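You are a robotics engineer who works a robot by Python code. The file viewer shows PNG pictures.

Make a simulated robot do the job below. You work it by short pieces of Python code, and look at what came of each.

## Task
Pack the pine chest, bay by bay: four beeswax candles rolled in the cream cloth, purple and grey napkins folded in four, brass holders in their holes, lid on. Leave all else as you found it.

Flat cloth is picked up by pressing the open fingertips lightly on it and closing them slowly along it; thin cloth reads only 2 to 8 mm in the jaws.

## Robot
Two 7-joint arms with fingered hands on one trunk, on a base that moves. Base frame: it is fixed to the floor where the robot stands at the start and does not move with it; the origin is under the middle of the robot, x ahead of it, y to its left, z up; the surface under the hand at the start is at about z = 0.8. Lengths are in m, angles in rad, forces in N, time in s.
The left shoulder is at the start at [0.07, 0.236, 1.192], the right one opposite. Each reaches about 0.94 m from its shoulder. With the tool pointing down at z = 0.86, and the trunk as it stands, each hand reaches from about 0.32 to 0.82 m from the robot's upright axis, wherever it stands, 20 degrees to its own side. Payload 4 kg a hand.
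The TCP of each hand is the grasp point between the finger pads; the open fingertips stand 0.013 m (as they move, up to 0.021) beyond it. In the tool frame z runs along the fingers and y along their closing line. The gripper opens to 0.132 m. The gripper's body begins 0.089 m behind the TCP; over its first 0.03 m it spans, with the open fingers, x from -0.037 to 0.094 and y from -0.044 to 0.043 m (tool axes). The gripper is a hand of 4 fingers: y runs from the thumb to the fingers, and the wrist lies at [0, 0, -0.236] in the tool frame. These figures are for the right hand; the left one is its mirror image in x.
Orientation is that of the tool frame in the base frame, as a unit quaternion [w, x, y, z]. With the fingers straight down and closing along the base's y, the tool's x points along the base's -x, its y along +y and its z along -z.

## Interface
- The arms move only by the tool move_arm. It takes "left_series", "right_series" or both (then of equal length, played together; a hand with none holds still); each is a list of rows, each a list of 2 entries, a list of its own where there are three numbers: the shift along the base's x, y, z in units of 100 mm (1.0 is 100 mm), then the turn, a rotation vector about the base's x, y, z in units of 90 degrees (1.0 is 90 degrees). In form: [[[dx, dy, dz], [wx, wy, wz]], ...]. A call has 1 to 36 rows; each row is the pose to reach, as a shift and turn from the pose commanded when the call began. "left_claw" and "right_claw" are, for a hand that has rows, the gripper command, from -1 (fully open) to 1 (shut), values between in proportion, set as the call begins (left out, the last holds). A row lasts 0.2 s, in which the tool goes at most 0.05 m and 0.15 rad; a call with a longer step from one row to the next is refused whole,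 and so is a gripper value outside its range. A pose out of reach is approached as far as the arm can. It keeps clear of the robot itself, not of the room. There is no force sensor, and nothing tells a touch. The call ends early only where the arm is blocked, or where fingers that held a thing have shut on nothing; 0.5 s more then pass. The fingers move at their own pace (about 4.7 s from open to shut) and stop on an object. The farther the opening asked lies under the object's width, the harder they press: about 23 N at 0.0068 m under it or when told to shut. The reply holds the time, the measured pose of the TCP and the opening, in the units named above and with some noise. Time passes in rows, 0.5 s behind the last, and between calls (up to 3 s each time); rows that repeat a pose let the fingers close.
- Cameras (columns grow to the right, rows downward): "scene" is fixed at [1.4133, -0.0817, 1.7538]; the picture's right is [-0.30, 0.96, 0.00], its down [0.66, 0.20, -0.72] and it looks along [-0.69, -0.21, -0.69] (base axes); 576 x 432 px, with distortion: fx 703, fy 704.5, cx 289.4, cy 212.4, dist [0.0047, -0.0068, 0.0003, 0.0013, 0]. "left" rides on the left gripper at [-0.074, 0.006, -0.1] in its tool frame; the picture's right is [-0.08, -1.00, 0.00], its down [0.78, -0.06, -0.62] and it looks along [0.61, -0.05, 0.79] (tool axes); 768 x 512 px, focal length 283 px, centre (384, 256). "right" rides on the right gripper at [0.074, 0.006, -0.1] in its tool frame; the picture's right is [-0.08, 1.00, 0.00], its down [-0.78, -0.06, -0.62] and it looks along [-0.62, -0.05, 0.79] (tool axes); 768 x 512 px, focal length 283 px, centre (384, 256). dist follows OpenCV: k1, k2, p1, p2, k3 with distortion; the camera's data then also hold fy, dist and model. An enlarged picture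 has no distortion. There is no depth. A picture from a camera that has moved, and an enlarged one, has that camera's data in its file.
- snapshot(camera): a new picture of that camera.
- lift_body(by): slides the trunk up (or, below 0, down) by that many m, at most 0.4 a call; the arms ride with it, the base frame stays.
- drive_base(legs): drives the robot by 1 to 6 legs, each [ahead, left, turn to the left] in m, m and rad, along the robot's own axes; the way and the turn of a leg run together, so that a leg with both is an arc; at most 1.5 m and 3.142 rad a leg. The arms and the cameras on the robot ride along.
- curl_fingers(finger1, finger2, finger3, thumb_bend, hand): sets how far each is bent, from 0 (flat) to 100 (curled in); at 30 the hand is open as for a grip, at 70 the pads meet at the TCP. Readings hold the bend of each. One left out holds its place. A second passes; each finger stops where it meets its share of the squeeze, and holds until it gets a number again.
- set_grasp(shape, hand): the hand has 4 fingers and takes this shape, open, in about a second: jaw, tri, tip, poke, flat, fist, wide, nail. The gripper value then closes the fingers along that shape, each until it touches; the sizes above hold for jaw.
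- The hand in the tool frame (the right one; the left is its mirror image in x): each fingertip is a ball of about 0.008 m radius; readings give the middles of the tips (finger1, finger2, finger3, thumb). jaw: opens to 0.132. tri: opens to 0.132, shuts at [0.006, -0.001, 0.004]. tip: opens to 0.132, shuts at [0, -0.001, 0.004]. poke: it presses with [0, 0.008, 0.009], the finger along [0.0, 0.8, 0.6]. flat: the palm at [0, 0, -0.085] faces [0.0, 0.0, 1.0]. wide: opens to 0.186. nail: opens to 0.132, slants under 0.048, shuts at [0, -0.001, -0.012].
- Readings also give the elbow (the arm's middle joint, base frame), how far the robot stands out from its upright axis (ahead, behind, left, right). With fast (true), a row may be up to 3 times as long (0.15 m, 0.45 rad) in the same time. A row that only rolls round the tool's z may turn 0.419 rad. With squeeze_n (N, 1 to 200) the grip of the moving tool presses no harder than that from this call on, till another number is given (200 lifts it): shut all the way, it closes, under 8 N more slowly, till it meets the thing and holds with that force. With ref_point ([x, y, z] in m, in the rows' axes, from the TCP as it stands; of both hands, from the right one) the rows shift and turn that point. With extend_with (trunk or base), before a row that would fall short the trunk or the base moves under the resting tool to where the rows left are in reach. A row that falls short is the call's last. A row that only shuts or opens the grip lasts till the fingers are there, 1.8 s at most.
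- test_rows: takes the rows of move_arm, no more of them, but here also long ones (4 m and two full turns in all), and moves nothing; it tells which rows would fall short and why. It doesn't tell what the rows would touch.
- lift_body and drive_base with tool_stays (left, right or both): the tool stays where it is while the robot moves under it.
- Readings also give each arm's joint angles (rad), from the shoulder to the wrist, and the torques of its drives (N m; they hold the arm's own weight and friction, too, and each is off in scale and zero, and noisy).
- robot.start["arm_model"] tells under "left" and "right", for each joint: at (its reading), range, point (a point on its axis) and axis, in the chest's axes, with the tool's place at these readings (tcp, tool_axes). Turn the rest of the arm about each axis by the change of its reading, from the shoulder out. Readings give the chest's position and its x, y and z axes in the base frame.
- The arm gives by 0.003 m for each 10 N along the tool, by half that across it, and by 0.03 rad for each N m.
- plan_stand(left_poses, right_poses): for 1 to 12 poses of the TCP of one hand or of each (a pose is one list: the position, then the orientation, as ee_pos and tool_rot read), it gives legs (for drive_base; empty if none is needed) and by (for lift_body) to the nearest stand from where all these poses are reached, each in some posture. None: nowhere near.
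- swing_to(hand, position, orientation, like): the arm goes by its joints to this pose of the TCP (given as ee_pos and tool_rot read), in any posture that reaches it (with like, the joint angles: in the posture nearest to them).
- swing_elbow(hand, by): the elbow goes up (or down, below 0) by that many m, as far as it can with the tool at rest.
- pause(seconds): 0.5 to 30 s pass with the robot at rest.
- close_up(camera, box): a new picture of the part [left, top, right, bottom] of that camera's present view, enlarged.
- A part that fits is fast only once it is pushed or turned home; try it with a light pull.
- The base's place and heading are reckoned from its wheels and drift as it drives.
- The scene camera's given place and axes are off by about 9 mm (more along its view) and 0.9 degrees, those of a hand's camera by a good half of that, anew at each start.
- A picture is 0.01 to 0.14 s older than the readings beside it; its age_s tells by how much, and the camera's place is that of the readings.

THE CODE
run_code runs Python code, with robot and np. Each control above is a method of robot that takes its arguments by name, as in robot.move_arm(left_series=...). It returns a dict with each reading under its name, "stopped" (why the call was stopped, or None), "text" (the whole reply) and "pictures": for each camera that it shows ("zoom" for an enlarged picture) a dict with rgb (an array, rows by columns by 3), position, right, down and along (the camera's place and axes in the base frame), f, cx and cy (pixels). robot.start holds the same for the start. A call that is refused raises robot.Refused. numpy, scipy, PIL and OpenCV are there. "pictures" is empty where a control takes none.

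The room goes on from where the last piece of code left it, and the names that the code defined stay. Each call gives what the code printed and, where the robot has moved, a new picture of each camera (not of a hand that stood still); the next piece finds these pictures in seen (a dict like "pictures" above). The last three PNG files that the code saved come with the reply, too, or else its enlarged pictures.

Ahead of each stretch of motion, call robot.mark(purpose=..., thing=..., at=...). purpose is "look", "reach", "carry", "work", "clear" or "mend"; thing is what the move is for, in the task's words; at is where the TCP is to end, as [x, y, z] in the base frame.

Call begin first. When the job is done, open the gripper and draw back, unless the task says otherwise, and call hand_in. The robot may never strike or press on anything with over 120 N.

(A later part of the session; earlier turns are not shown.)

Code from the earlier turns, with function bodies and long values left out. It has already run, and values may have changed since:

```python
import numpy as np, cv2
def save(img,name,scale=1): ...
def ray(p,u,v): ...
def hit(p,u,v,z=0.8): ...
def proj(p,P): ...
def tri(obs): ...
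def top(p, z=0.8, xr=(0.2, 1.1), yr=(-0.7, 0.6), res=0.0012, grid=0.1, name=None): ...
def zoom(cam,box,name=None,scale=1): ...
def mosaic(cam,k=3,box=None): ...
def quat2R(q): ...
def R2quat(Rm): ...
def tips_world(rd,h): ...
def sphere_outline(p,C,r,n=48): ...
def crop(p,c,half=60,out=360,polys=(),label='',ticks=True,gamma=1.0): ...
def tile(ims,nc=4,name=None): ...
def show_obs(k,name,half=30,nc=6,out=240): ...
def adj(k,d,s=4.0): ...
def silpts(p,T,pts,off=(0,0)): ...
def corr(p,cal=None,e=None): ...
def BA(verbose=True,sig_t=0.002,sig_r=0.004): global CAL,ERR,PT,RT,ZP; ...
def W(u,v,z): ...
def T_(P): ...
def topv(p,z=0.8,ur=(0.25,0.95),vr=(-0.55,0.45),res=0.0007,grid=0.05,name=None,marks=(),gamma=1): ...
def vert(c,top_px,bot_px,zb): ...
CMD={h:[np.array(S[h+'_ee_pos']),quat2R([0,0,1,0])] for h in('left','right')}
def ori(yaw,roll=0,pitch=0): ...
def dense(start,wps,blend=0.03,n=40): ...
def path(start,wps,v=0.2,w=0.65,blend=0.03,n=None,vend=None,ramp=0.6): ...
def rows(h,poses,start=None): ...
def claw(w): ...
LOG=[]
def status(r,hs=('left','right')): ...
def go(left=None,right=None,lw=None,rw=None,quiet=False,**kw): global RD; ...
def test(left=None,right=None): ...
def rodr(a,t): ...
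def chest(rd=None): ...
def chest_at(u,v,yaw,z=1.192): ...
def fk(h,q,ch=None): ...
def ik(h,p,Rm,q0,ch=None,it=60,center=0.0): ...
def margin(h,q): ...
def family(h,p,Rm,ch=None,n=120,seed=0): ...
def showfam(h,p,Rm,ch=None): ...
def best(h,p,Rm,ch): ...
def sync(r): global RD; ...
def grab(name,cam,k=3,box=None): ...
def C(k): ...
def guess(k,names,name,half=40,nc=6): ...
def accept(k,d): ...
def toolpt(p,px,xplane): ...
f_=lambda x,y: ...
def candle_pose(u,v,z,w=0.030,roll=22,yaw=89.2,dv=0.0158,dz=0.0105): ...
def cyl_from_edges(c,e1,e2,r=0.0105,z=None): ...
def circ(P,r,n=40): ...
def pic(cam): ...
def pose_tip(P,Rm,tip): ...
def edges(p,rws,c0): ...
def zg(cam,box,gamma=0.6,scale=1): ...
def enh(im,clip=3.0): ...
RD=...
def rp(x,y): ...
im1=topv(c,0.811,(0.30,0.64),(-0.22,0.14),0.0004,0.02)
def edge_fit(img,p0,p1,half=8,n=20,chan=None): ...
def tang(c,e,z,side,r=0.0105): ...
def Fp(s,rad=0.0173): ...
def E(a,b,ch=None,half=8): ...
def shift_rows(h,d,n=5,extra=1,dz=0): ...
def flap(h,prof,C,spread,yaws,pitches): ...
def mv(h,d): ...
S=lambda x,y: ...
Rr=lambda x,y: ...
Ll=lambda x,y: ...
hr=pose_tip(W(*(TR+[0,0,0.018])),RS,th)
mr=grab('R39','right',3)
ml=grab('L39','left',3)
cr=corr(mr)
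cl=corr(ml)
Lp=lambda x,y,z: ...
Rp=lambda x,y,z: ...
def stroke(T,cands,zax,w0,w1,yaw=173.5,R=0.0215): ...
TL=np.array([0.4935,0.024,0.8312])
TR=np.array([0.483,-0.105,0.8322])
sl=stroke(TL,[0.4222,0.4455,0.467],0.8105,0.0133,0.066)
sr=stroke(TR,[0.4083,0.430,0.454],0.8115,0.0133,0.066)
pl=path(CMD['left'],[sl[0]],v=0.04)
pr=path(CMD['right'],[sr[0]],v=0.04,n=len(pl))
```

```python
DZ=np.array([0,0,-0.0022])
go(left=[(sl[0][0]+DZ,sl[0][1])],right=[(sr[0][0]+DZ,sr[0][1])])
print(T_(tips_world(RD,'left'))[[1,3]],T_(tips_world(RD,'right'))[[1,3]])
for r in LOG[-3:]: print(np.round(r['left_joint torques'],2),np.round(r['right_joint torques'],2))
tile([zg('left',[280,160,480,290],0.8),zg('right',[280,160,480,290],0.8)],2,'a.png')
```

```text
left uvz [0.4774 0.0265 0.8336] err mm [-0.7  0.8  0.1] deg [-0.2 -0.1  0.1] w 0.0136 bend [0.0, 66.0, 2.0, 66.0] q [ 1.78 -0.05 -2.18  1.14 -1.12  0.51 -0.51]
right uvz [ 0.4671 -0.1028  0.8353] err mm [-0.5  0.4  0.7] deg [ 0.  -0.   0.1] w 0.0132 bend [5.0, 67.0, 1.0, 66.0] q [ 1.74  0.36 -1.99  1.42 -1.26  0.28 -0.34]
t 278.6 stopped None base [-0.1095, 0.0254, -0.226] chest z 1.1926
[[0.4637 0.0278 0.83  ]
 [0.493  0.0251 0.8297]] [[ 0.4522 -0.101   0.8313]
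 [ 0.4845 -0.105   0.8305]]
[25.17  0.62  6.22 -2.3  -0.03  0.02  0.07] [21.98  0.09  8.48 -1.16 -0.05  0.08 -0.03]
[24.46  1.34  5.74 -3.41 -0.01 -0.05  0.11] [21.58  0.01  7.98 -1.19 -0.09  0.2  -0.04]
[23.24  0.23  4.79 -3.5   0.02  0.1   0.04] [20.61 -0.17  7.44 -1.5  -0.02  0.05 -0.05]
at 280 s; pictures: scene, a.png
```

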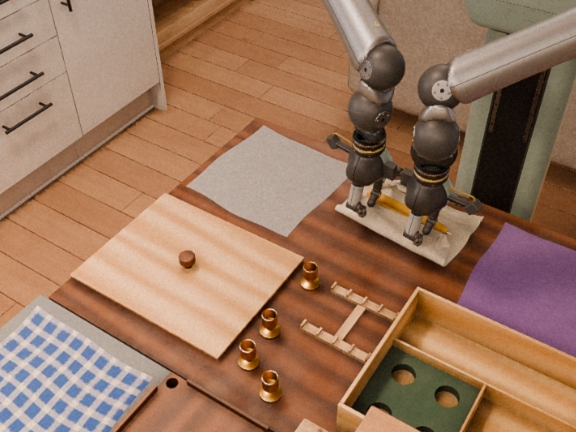

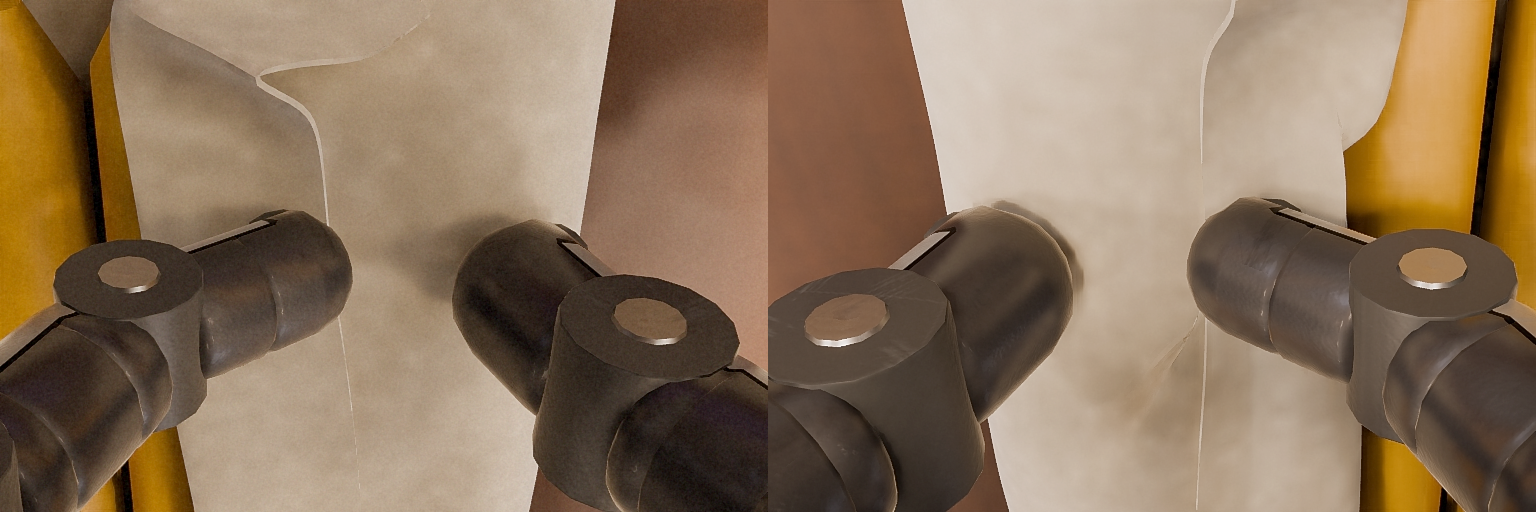

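```python
go(left=[(p+DZ,Rm) for p,Rm in sl[1:]],right=[(p+DZ,Rm) for p,Rm in sr[1:]],lw=0.066,rw=0.066)
print(T_(tips_world(RD,'left'))[[1,3]],T_(tips_world(RD,'right'))[[1,3]])
tile([zg('left',[170,40,560,300],0.8),zg('right',[220,40,610,300],0.8)],2,'a.png')
save(zg('scene',[310,170,490,300],0.9,1.4),'c.png')
```

```text
left uvz [0.451  0.0302 0.8322] err mm [-0.5  1.4  0.1] deg [-0.1  0.2  0.1] w 0.0652 bend [2.0, 50.0, 1.0, 50.0] q [ 1.81  0.06 -2.11  1.4  -1.09  0.32 -0.38]
right uvz [ 0.4399 -0.0995  0.8348] err mm [-1.3  0.7  0.9] deg [0.2 0.3 0.2] w 0.0672 bend [0.0, 49.0, 1.0, 51.0] q [ 1.74  0.42 -1.96  1.62 -1.24  0.16 -0.22]
t 286.0 stopped None base [-0.1095, 0.0254, -0.226] chest z 1.1925
[[0.4118 0.0345 0.827 ]
 [0.4924 0.0252 0.8274]] [[ 0.3977 -0.095   0.8309]
 [ 0.4815 -0.1044  0.8302]]
at 286 s; pictures: scene, right, left, a.png, c.png
```

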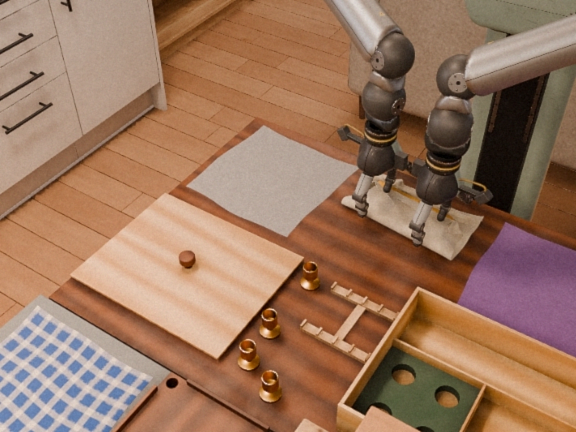

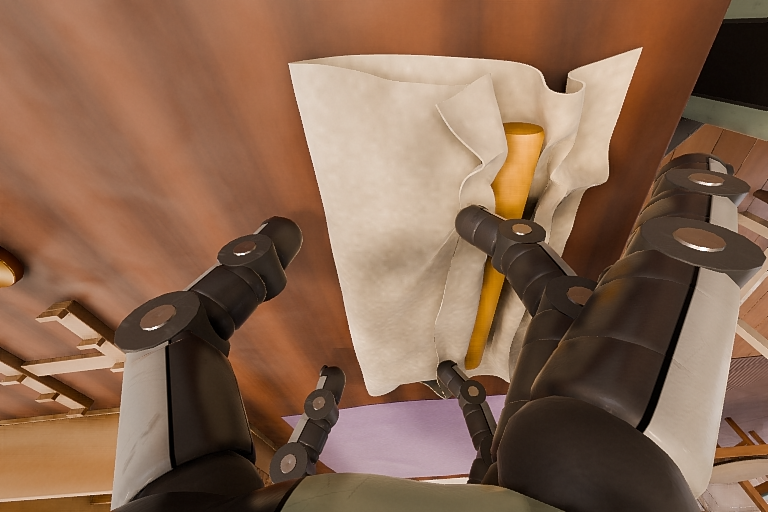

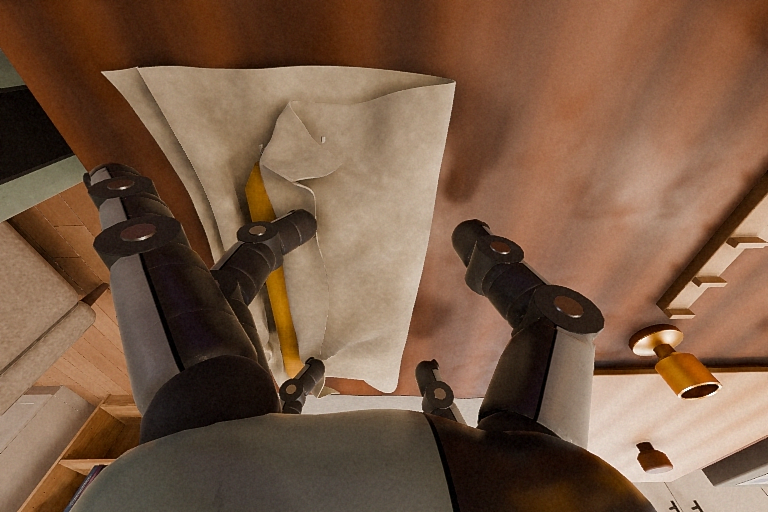

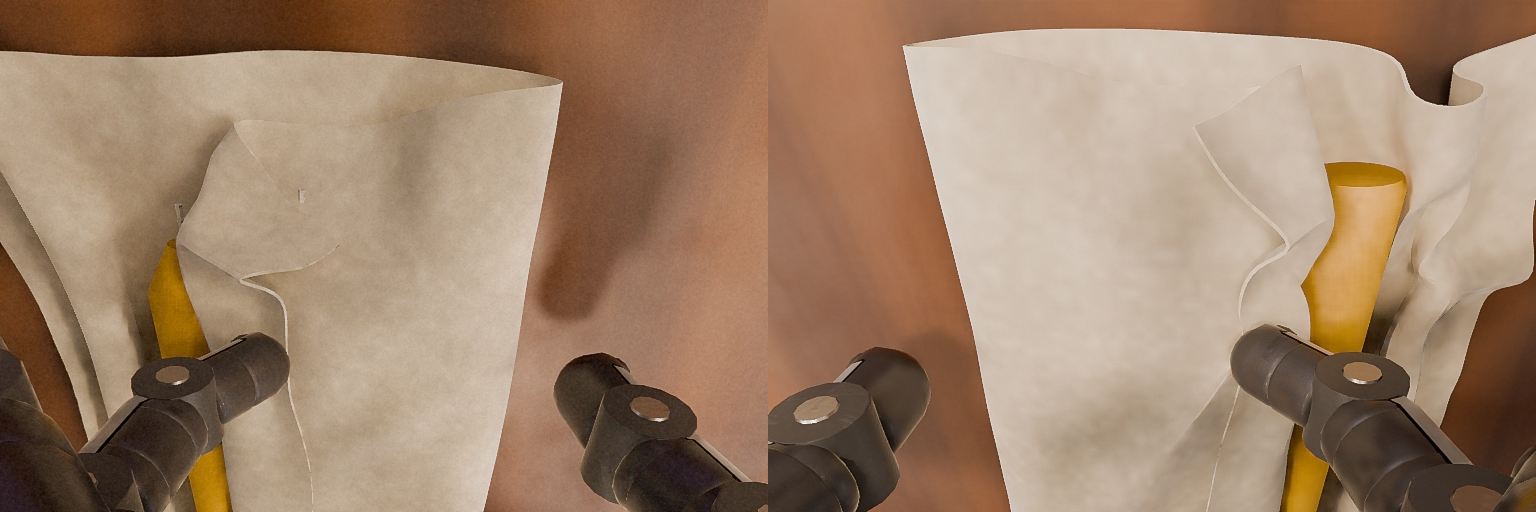

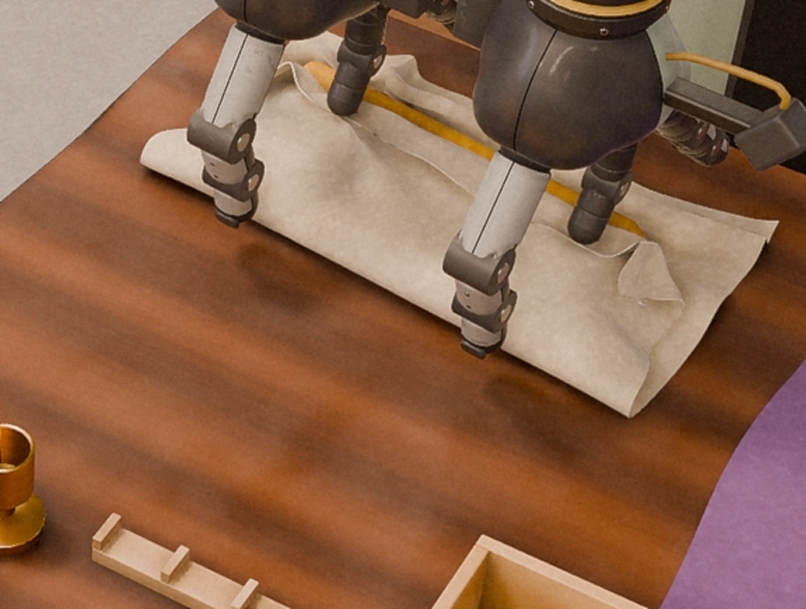

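```python
mr=grab('R40','right',4,[230,20,670,420]);ml=grab('L40','left',4,[90,40,500,420]);ms=grab('S40','scene',6,[325,170,485,275])
print(mr['rgb'].shape,ml['rgb'].shape,ms['rgb'].shape)
save(enh(mr['rgb'],2),'a.png',0.6)
save(enh(ml['rgb'],2),'b.png',0.6)
save(enh(ms['rgb'],2),'c.png',1.3)
```

```text
(1600, 1760, 3) (1520, 1640, 3) (630, 960, 3)
at 286 s; pictures: a.png, b.png, c.png
```

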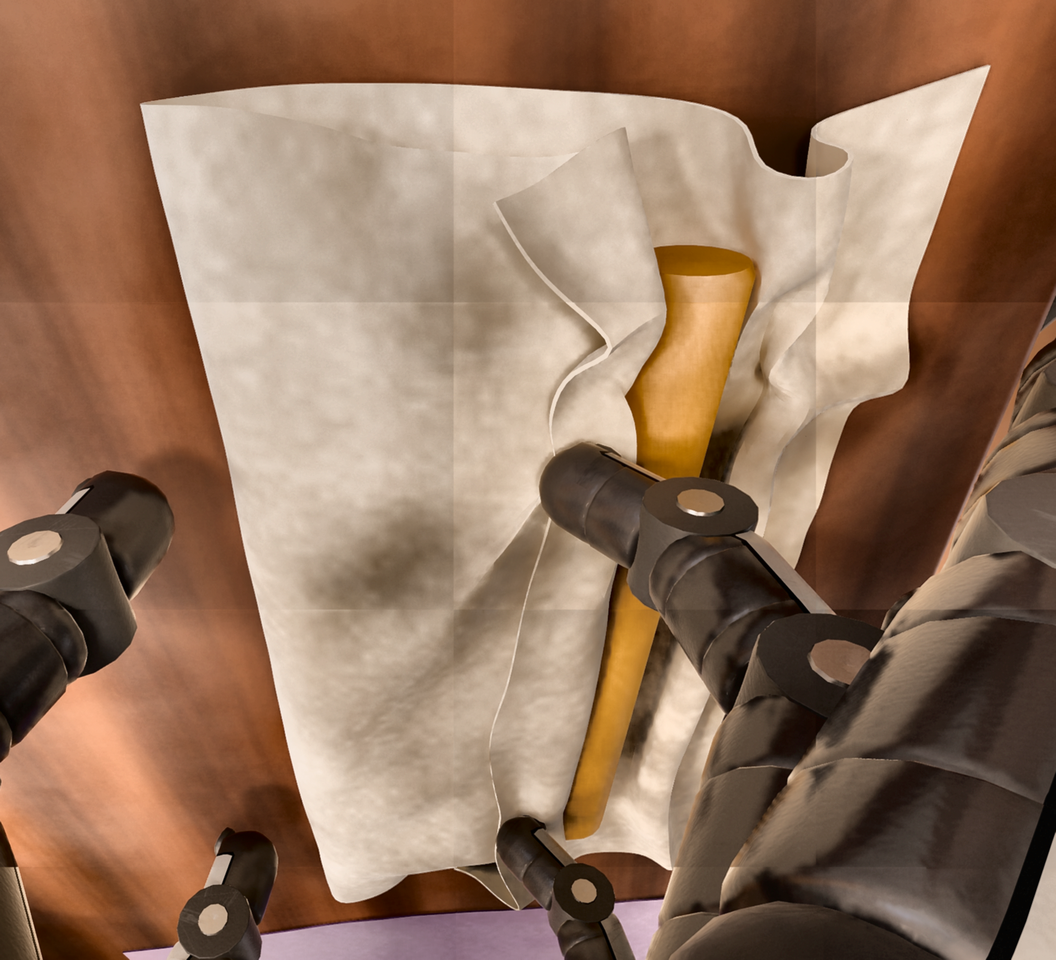

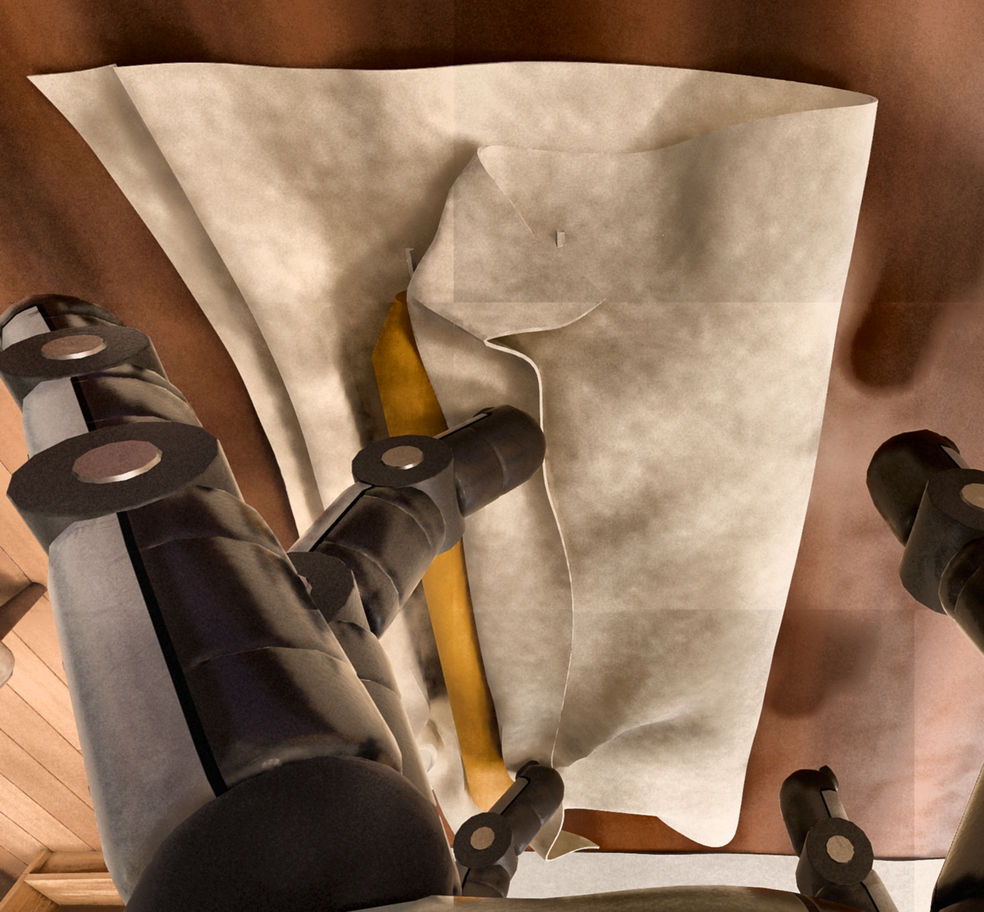

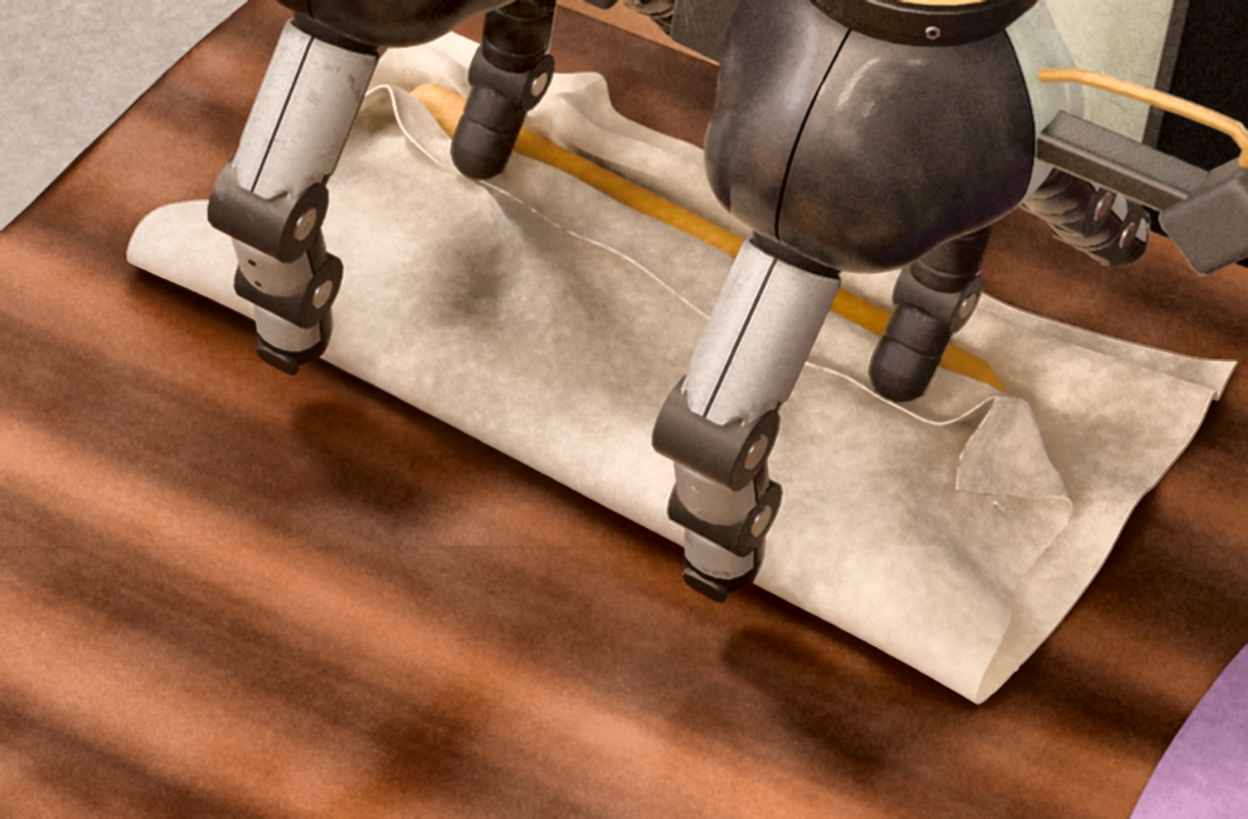

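```python
cs=corr(ms);cr=corr(mr);cl=corr(ml)
S=lambda x,y:(cs,x/1.3,y/1.3)
Rr=lambda x,y:(cr,x/0.6,y/0.6)
Ll=lambda x,y:(cl,x/0.6,y/0.6)
for nm,ob in {'tentL':[S(1000,396),Rr(518,909),Ll(486,341)],'tentR':[S(385,86),Rr(611,351),Ll(549,861)],'cornerL':[S(958,488),Rr(455,868),Ll(605,300)],'cornerR':[Rr(496,203),Ll(598,848)],'noseL':[S(1070,505),Ll(480,148)],'NL':[S(1235,361),Ll(27,76)],'NLridge':[S(1219,395),Ll(115,66)]}.items():
    X,res=tri(ob);print(nm,T_(X),np.round(res,4))
H=lambda o,z:T_(hit(*o,z)).round(4)
print('wicks',H(Ll(409,250),0.811),H(Ll(560,231),0.811),'fold L',H(Ll(838,320),0.811),H(Ll(812,460),0.811),H(Ll(778,640),0.811))
print('c1 near L',H(Ll(371,360),0.811),H(Ll(420,580),0.811),'butt',H(Rr(700,260),0.8115),'c1 near R',H(Rr(735,360),0.811),H(Rr(655,640),0.811))
print('fold R',H(Rr(195,330),0.811),H(Rr(228,470),0.811),H(Rr(270,660),0.811),'NR',H(Rr(990,65),0.80),'omega',H(Rr(810,178),0.818))
print('edge',[H(Ll(*p),0.826) for p in((541,400),(556,520),(572,600),(563,700))],'nose',[H(Ll(*p),0.826) for p in((440,410),(465,560),(490,690))])
save(im1,'a.png',0.1)
```

```text
tentL [0.4164 0.0582 0.8337] [0.0013 0.0017 0.0011]
tentR [ 0.3942 -0.1224  0.8341] [0.001  0.0012 0.0009]
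cornerL [0.4347 0.0582 0.8177] [0.0012 0.0015 0.0015]
cornerR [ 0.4071 -0.1424  0.8195] [0.0018 0.0018]
noseL [0.4142 0.0817 0.8079] [0.0018 0.0018]
NL [0.3456 0.0961 0.8107] [0.0011 0.0011]
NLridge [0.3598 0.0971 0.8105] [0.0006 0.0006]
wicks [0.3977 0.0677 0.811 ] [0.4262 0.07   0.811 ] fold L [0.4783 0.0511 0.811 ] [0.4751 0.0182 0.811 ] [ 0.4691 -0.0423  0.811 ]
c1 near L [0.3832 0.0464 0.811 ] [ 0.375 -0.015  0.811] butt [ 0.3739 -0.1256  0.8115] c1 near R [ 0.3651 -0.1058  0.811 ] [ 0.3744 -0.0328  0.811 ]
fold R [ 0.4623 -0.1304  0.811 ] [ 0.4654 -0.1016  0.811 ] [ 0.4721 -0.0459  0.811 ] NR [ 0.3261 -0.1436  0.8   ] omega [ 0.3615 -0.1368  0.818 ]
edge [array([0.4206, 0.0438, 0.826 ]), array([0.4184, 0.015 , 0.826 ]), array([ 0.418 , -0.0092,  0.826 ]), array([ 0.4095, -0.047 ,  0.826 ])] nose [array([0.401 , 0.0424, 0.826 ]), array([0.3959, 0.0044, 0.826 ]), array([ 0.3907, -0.0419,  0.826 ])]
at 286 s; pictures: a.png
```

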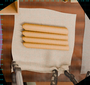

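```python
def two(Tp,Fp_,w,yaw=173.0):
    """thumb centre at Tp (uvz); finger centre at height Fp_ ; opening w"""
    thb=np.array([0,-(w/2+0.0092),0.0032]);L=w+0.0165
    roll=np.degrees(np.arcsin((Fp_-Tp[2]+0.0018)/L))
    return pose_tip(W(*Tp),ori(yaw,roll),thb)
TL=np.array([0.4535,0.029,0.8250]);TR=np.array([0.4420,-0.100,0.8260])
w0=0.0235
gl=two(TL,0.8295,w0);gr=two(TR,0.8312,w0)
robot.mark(purpose='mend',thing='cream cloth',at=list(map(float,gr[0])))
up=np.array([0,0,0.014])
pl=path(CMD['left'],[(CMD['left'][0]+[0,0,0.011],None,0.006),(gl[0]+up,gl[1])],n=8)
pr=path(CMD['right'],[(CMD['right'][0]+[0,0,0.011],None,0.006),(gr[0]+up,gr[1])],n=8)
pl+=path(pl[-1],[gl],n=4);pr+=path(pr[-1],[gr],n=4)
go(left=pl,right=pr,lw=w0,rw=w0)
print(T_(tips_world(RD,'left'))[[1,3]],T_(tips_world(RD,'right'))[[1,3]])
for r in LOG[-2:]: print(np.round(r['left_joint torques'],2),np.round(r['right_joint torques'],2))
tile([zg('left',[220,60,550,300],0.8),zg('right',[230,60,560,300],0.8)],2,'a.png')
save(zg('scene',[320,170,490,280],0.9,1.4),'c.png')
```

```text
time_s: 287.9
left_ee_pos: [0.4417, -0.0956, 0.8351]
left_tool_rot: [-0.001, -0.556, 0.831, -0.001]
left_width: 0.0232
left_shape: tip
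left_bend: [2.0, 64.0, 1.0, 63.0]
left_fingertips: [[-0.0222, 0.1024, -0.0121], [0.0004, 0.0189, 0.0053], [0.023, 0.1024, -0.012], [-0.0004, -0.0207, 0.0045]]
left_joint angles: [1.813, 0.059, -2.105, 1.405, -1.089, 0.318, -0.38]
left_joint torques: [23.49, 0.13, 6.56, -3.04, -0.02, 0.07, 0.04]
left_elbow: [0.345, 0.1571, 1.2611]
right_ee_pos: [0.3967, -0.2176, 0.8368]
right_tool_rot: [-0.005, -0.557, 0.83, 0.005]
right_width: 0.0216
right_shape: tip
right_bend: [1.0, 64.0, 1.0, 64.0]
right_fingertips: [[0.0225, 0.1017, -0.0128], [0.0, 0.0188, 0.0049], [-0.0234, 0.1021, -0.0118], [0.0006, -0.0196, 0.003]]
right_joint angles: [1.745, 0.421, -1.962, 1.623, -1.248, 0.152, -0.211]
right_joint torques: [21.34, -0.57, 8.32, -0.65, -0.15, -0.01, 0.04]
right_elbow: [0.2, -0.4049, 1.2379]
left joints allow a turn about the tool's z of: [2.967, -3.491]
right joints allow a turn about the tool's z of: [3.316, -2.967]
trunk travel left (down, up): [-0.672, 0.268]
robot x, y, heading: [-0.1095, 0.0254, -0.226]
stands out: [0.63, 0.29, 0.31, 0.43]
chest position: [-0.1027, 0.0233, 1.1924]
chest axes: [[0.9748, -0.2229, -0.0044], [0.2229, 0.9748, 0.0006], [0.0042, -0.0015, 1.0]]
stopped in row 2 (left hand): the held thing left the tool; the commanded pose is now the measured one
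left uvz [0.4509 0.0299 0.8351] err mm [17.5 -1.6  3.6] deg [-1.2 -9.   0.6] w 0.0232 bend [2.0, 64.0, 1.0, 63.0] q [ 1.81  0.06 -2.1   1.4  -1.09  0.32 -0.38]
right uvz [ 0.4413 -0.0998  0.8368] err mm [19.2 -2.3  4. ] deg [-1.2 -9.2  0.7] w 0.0216 bend [1.0, 64.0, 1.0, 64.0] q [ 1.74  0.42 -1.96  1.62 -1.25  0.15 -0.21]
t 287.9 stopped stopped in row 2 (left hand): the held thing left the tool; the commanded pose is now the measured one base [-0.1095, 0.0254, -0.226] chest z 1.1924
[[0.4321 0.0316 0.8298]
 [0.4716 0.0279 0.8306]] [[ 0.4226 -0.0978  0.8322]
 [ 0.4607 -0.1026  0.8335]]
[22.81  0.17  5.94 -3.17 -0.03 -0.08  0.04] [19.29 -0.14  7.65 -1.12 -0.01 -0.18 -0.03]
[23.49  0.13  6.56 -3.04 -0.02  0.07  0.04] [21.34 -0.57  8.32 -0.65 -0.15 -0.01  0.04]
at 288 s; pictures: scene, right, left, a.png, c.png
```

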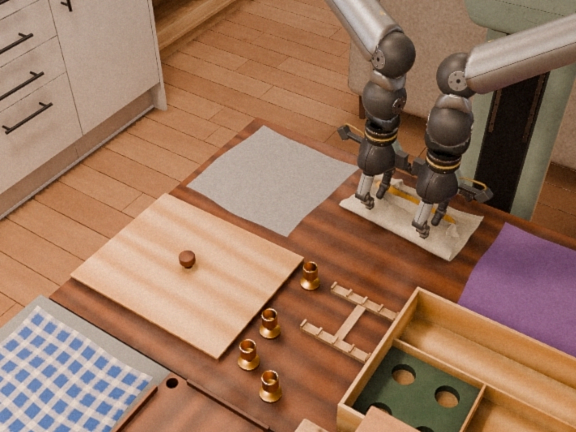

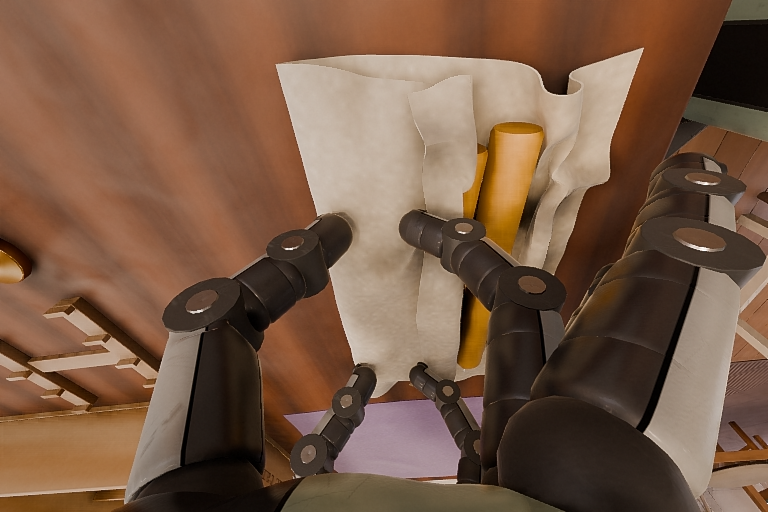

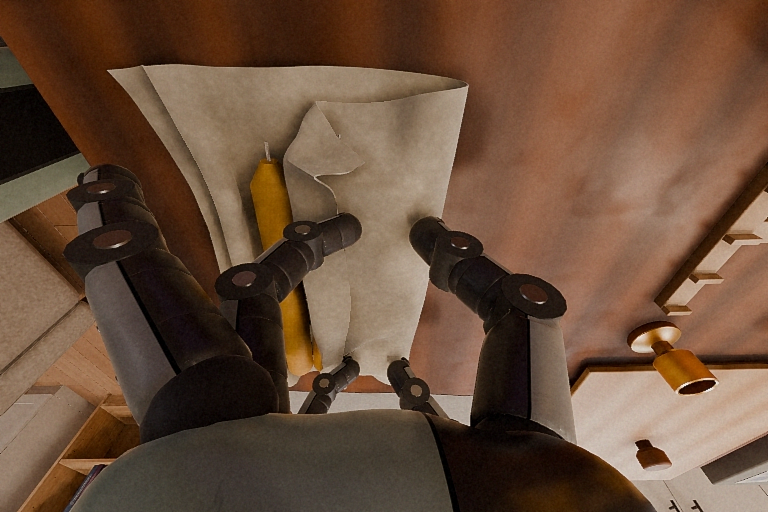

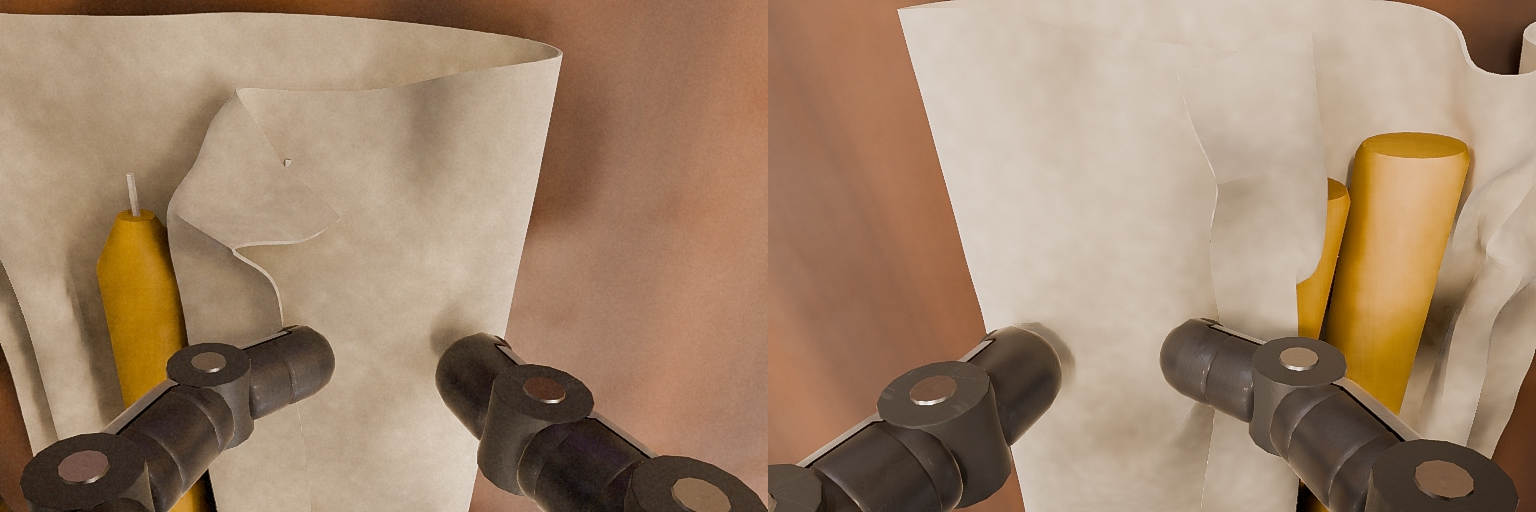

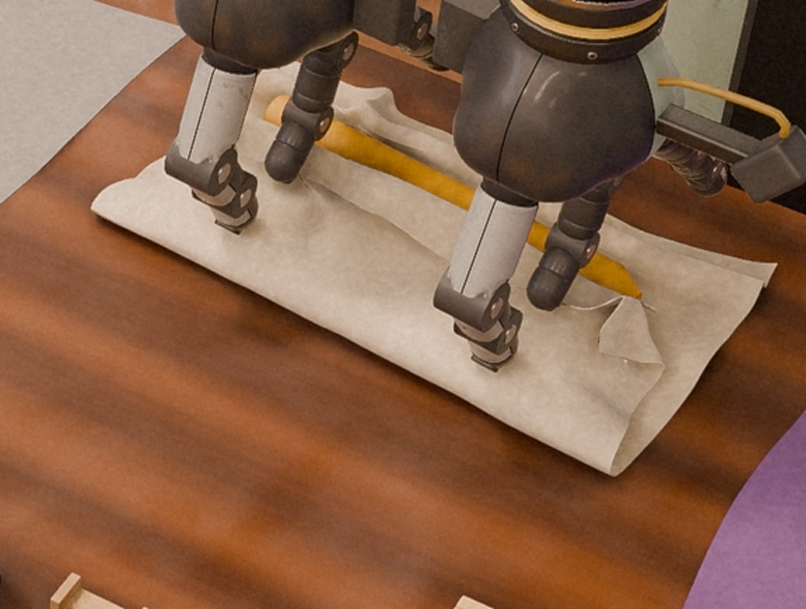

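```python
sync(RD)
mr=grab('R41','right',4,[230,20,670,420]);ml=grab('L41','left',4,[90,40,500,420]);ms=grab('S41','scene',6,[325,170,485,275])
save(enh(mr['rgb'],2),'a.png',0.6)
save(enh(ml['rgb'],2),'b.png',0.6)
save(enh(ms['rgb'],2),'c.png',1.3)
```

```text
at 288 s; pictures: a.png, b.png, c.png
```

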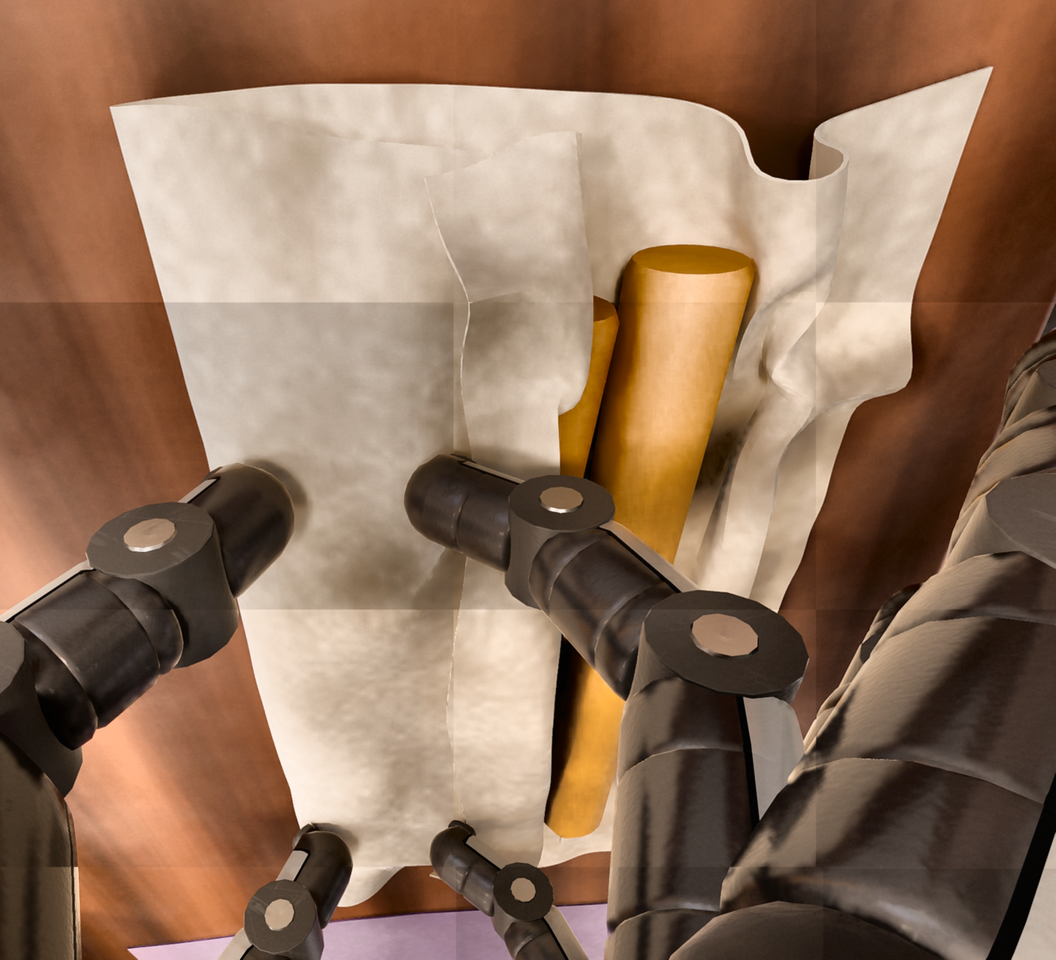

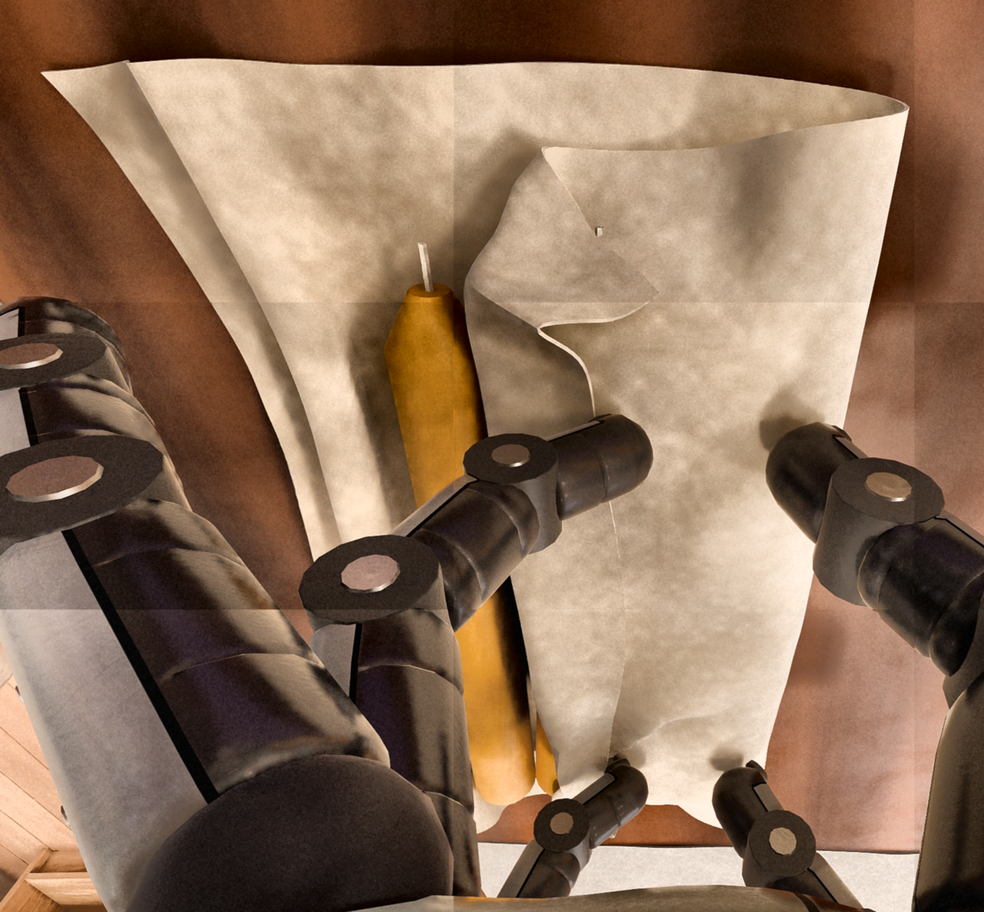

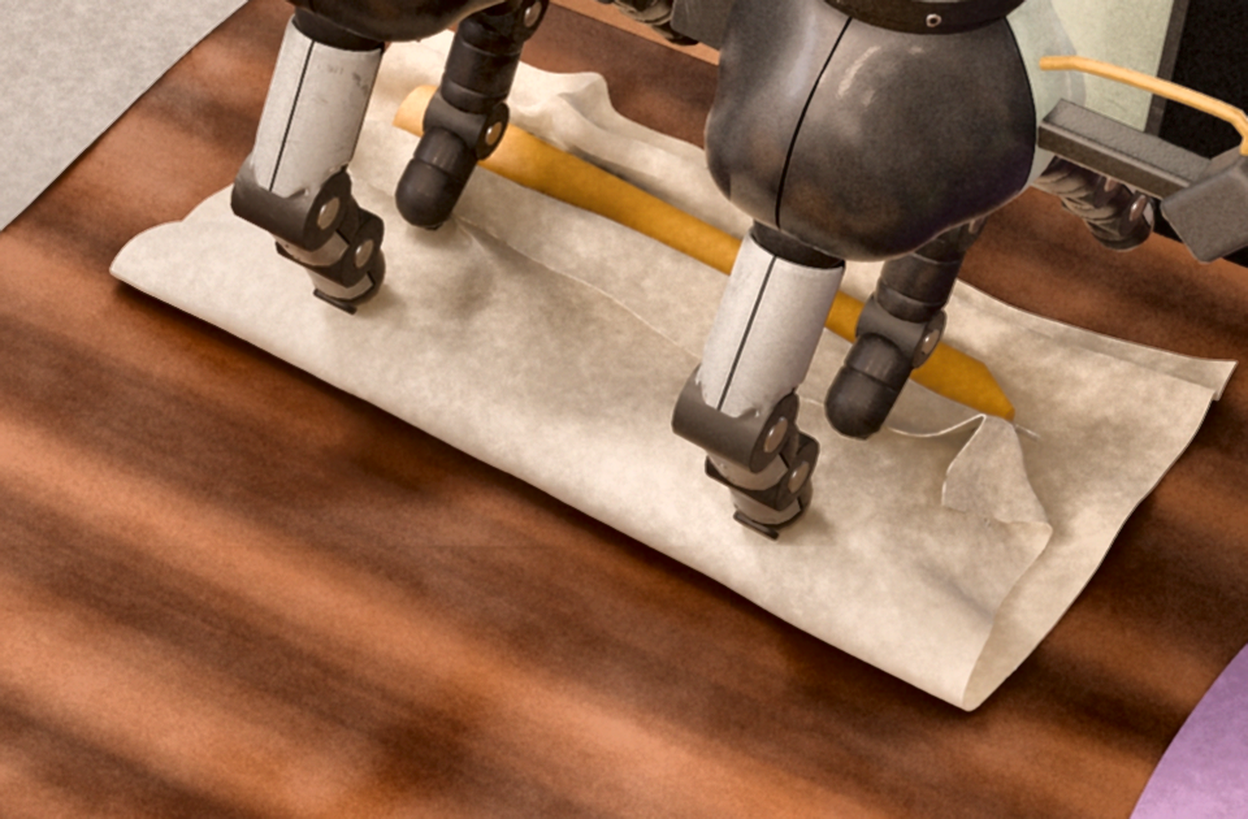

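```python
cs=corr(ms);cr=corr(mr);cl=corr(ml)
print('wicks',H(Ll(422,245),0.811),H(Ll(599,228),0.811),'fold L',H(Ll(868,320),0.811),H(Ll(848,420),0.811),H(Ll(800,640),0.811))
print('c1 near L',H(Ll(385,355),0.811),H(Ll(440,620),0.811),'butts',H(Rr(694,259),0.8115),'c2 near',H(Rr(616,330),0.8115),H(Rr(587,460),0.8115),'c1 near R',H(Rr(735,360),0.811),H(Rr(680,540),0.811))
print('fold R',H(Rr(172,330),0.811),H(Rr(205,450),0.811),H(Rr(254,660),0.811))
print('edge L',[H(Ll(*p),0.826) for p in((592,400),(612,520),(624,600),(616,700))],'nose',[H(Ll(*p),0.826) for p in((483,410),(512,575),(530,660))])
print('edge R',[H(Rr(*p),0.826) for p in((465,420),(464,560),(452,700))],'nose',[H(Rr(*p),0.826) for p in((559,440),(560,640),(552,740))])
save(im1,'a.png',0.1)
```

```text
wicks [0.3989 0.0675 0.811 ] [0.4327 0.0692 0.811 ] fold L [0.4847 0.0494 0.811 ] [0.4828 0.0264 0.811 ] [ 0.4756 -0.0462  0.811 ]
c1 near L [0.3846 0.0458 0.811 ] [ 0.3739 -0.0335  0.811 ] butts [ 0.3757 -0.1258  0.8115] c2 near [ 0.3885 -0.1157  0.8115] [ 0.3934 -0.0892  0.8115] c1 near R [ 0.3658 -0.1054  0.811 ] [ 0.3721 -0.0637  0.811 ]
fold R [ 0.4685 -0.1308  0.811 ] [ 0.4706 -0.1062  0.811 ] [ 0.4783 -0.0451  0.811 ]
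edge L [array([0.4294, 0.0416, 0.826 ]), array([0.4296, 0.0119, 0.826 ]), array([ 0.4295, -0.013 ,  0.826 ]), array([ 0.4229, -0.0519,  0.826 ])] nose [array([0.4077, 0.0402, 0.826 ]), array([ 0.404 , -0.0036,  0.826 ]), array([ 0.4023, -0.034 ,  0.826 ])]
edge R [array([ 0.4186, -0.1104,  0.826 ]), array([ 0.4218, -0.0793,  0.826 ]), array([ 0.4289, -0.0369,  0.826 ])] nose [array([ 0.4023, -0.1033,  0.826 ]), array([ 0.4028, -0.0524,  0.826 ]), array([ 0.4052, -0.0163,  0.826 ])]
at 288 s; pictures: a.png
```

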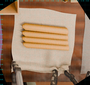

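```python
TL=np.array([0.4945,0.019,0.8125]);TR=np.array([0.4825,-0.106,0.8135])
wl,wr=0.106,0.110
gl=two(TL,0.8118,wl);gr=two(TR,0.8135,wr)
robot.mark(purpose='mend',thing='beeswax candles',at=list(map(float,gr[0])))
up=np.array([0,0,0.033])
pl=[(CMD['left'][0]+[0,0,0.007],CMD['left'][1])];pr=[(CMD['right'][0]+[0,0,0.007],CMD['right'][1])]
pl+=path(pl[-1],[(CMD['left'][0]+[0,0,0.017],None,0.006),(gl[0]+up,gl[1])],n=13)
pr+=path(pr[-1],[(CMD['right'][0]+[0,0,0.017],None,0.006),(gr[0]+up,gr[1])],n=13)
go(left=pl,right=pr,lw=wl,rw=wr)
print(T_(tips_world(RD,'left')),T_(tips_world(RD,'right')))
mr=grab('R42','right',3);ml=grab('L42','left',3)
save(topv(corr(mr),0.8115,(0.31,0.53),(-0.18,0.06),0.0003,0.02,marks=[T_(t) for t in tips_world(RD,'right')]),'a.png')
save(topv(corr(ml),0.8115,(0.31,0.53),(-0.12,0.12),0.0003,0.02,marks=[T_(t) for t in tips_world(RD,'left')]),'b.png')
```

```text
left uvz [0.4331 0.027  0.8496] err mm [0.3 0.5 0.3] deg [ 0.2 -0.3 -0. ] w 0.1056 bend [2.0, 38.0, 1.0, 38.0] q [ 1.84  0.08 -2.07  1.48 -1.12  0.31 -0.34]
right uvz [ 0.4186 -0.0984  0.8509] err mm [-0.2 -0.2  0.3] deg [0.  0.  0.3] w 0.11 bend [1.0, 37.0, 1.0, 37.0] q [ 1.81  0.44 -2.    1.74 -1.22  0.17 -0.12]
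t 291.1 stopped None base [-0.1095, 0.0254, -0.226] chest z 1.1919
[[0.3342 0.0615 0.8622]
 [0.3718 0.0346 0.8439]
 [0.3287 0.0166 0.8619]
 [0.4944 0.0196 0.8457]] [[ 0.3138 -0.109   0.8644]
 [ 0.3557 -0.0913  0.8455]
 [ 0.3194 -0.0639  0.864 ]
 [ 0.483  -0.106   0.8461]]
at 291 s; pictures: scene, right, left, a.png, b.png
```

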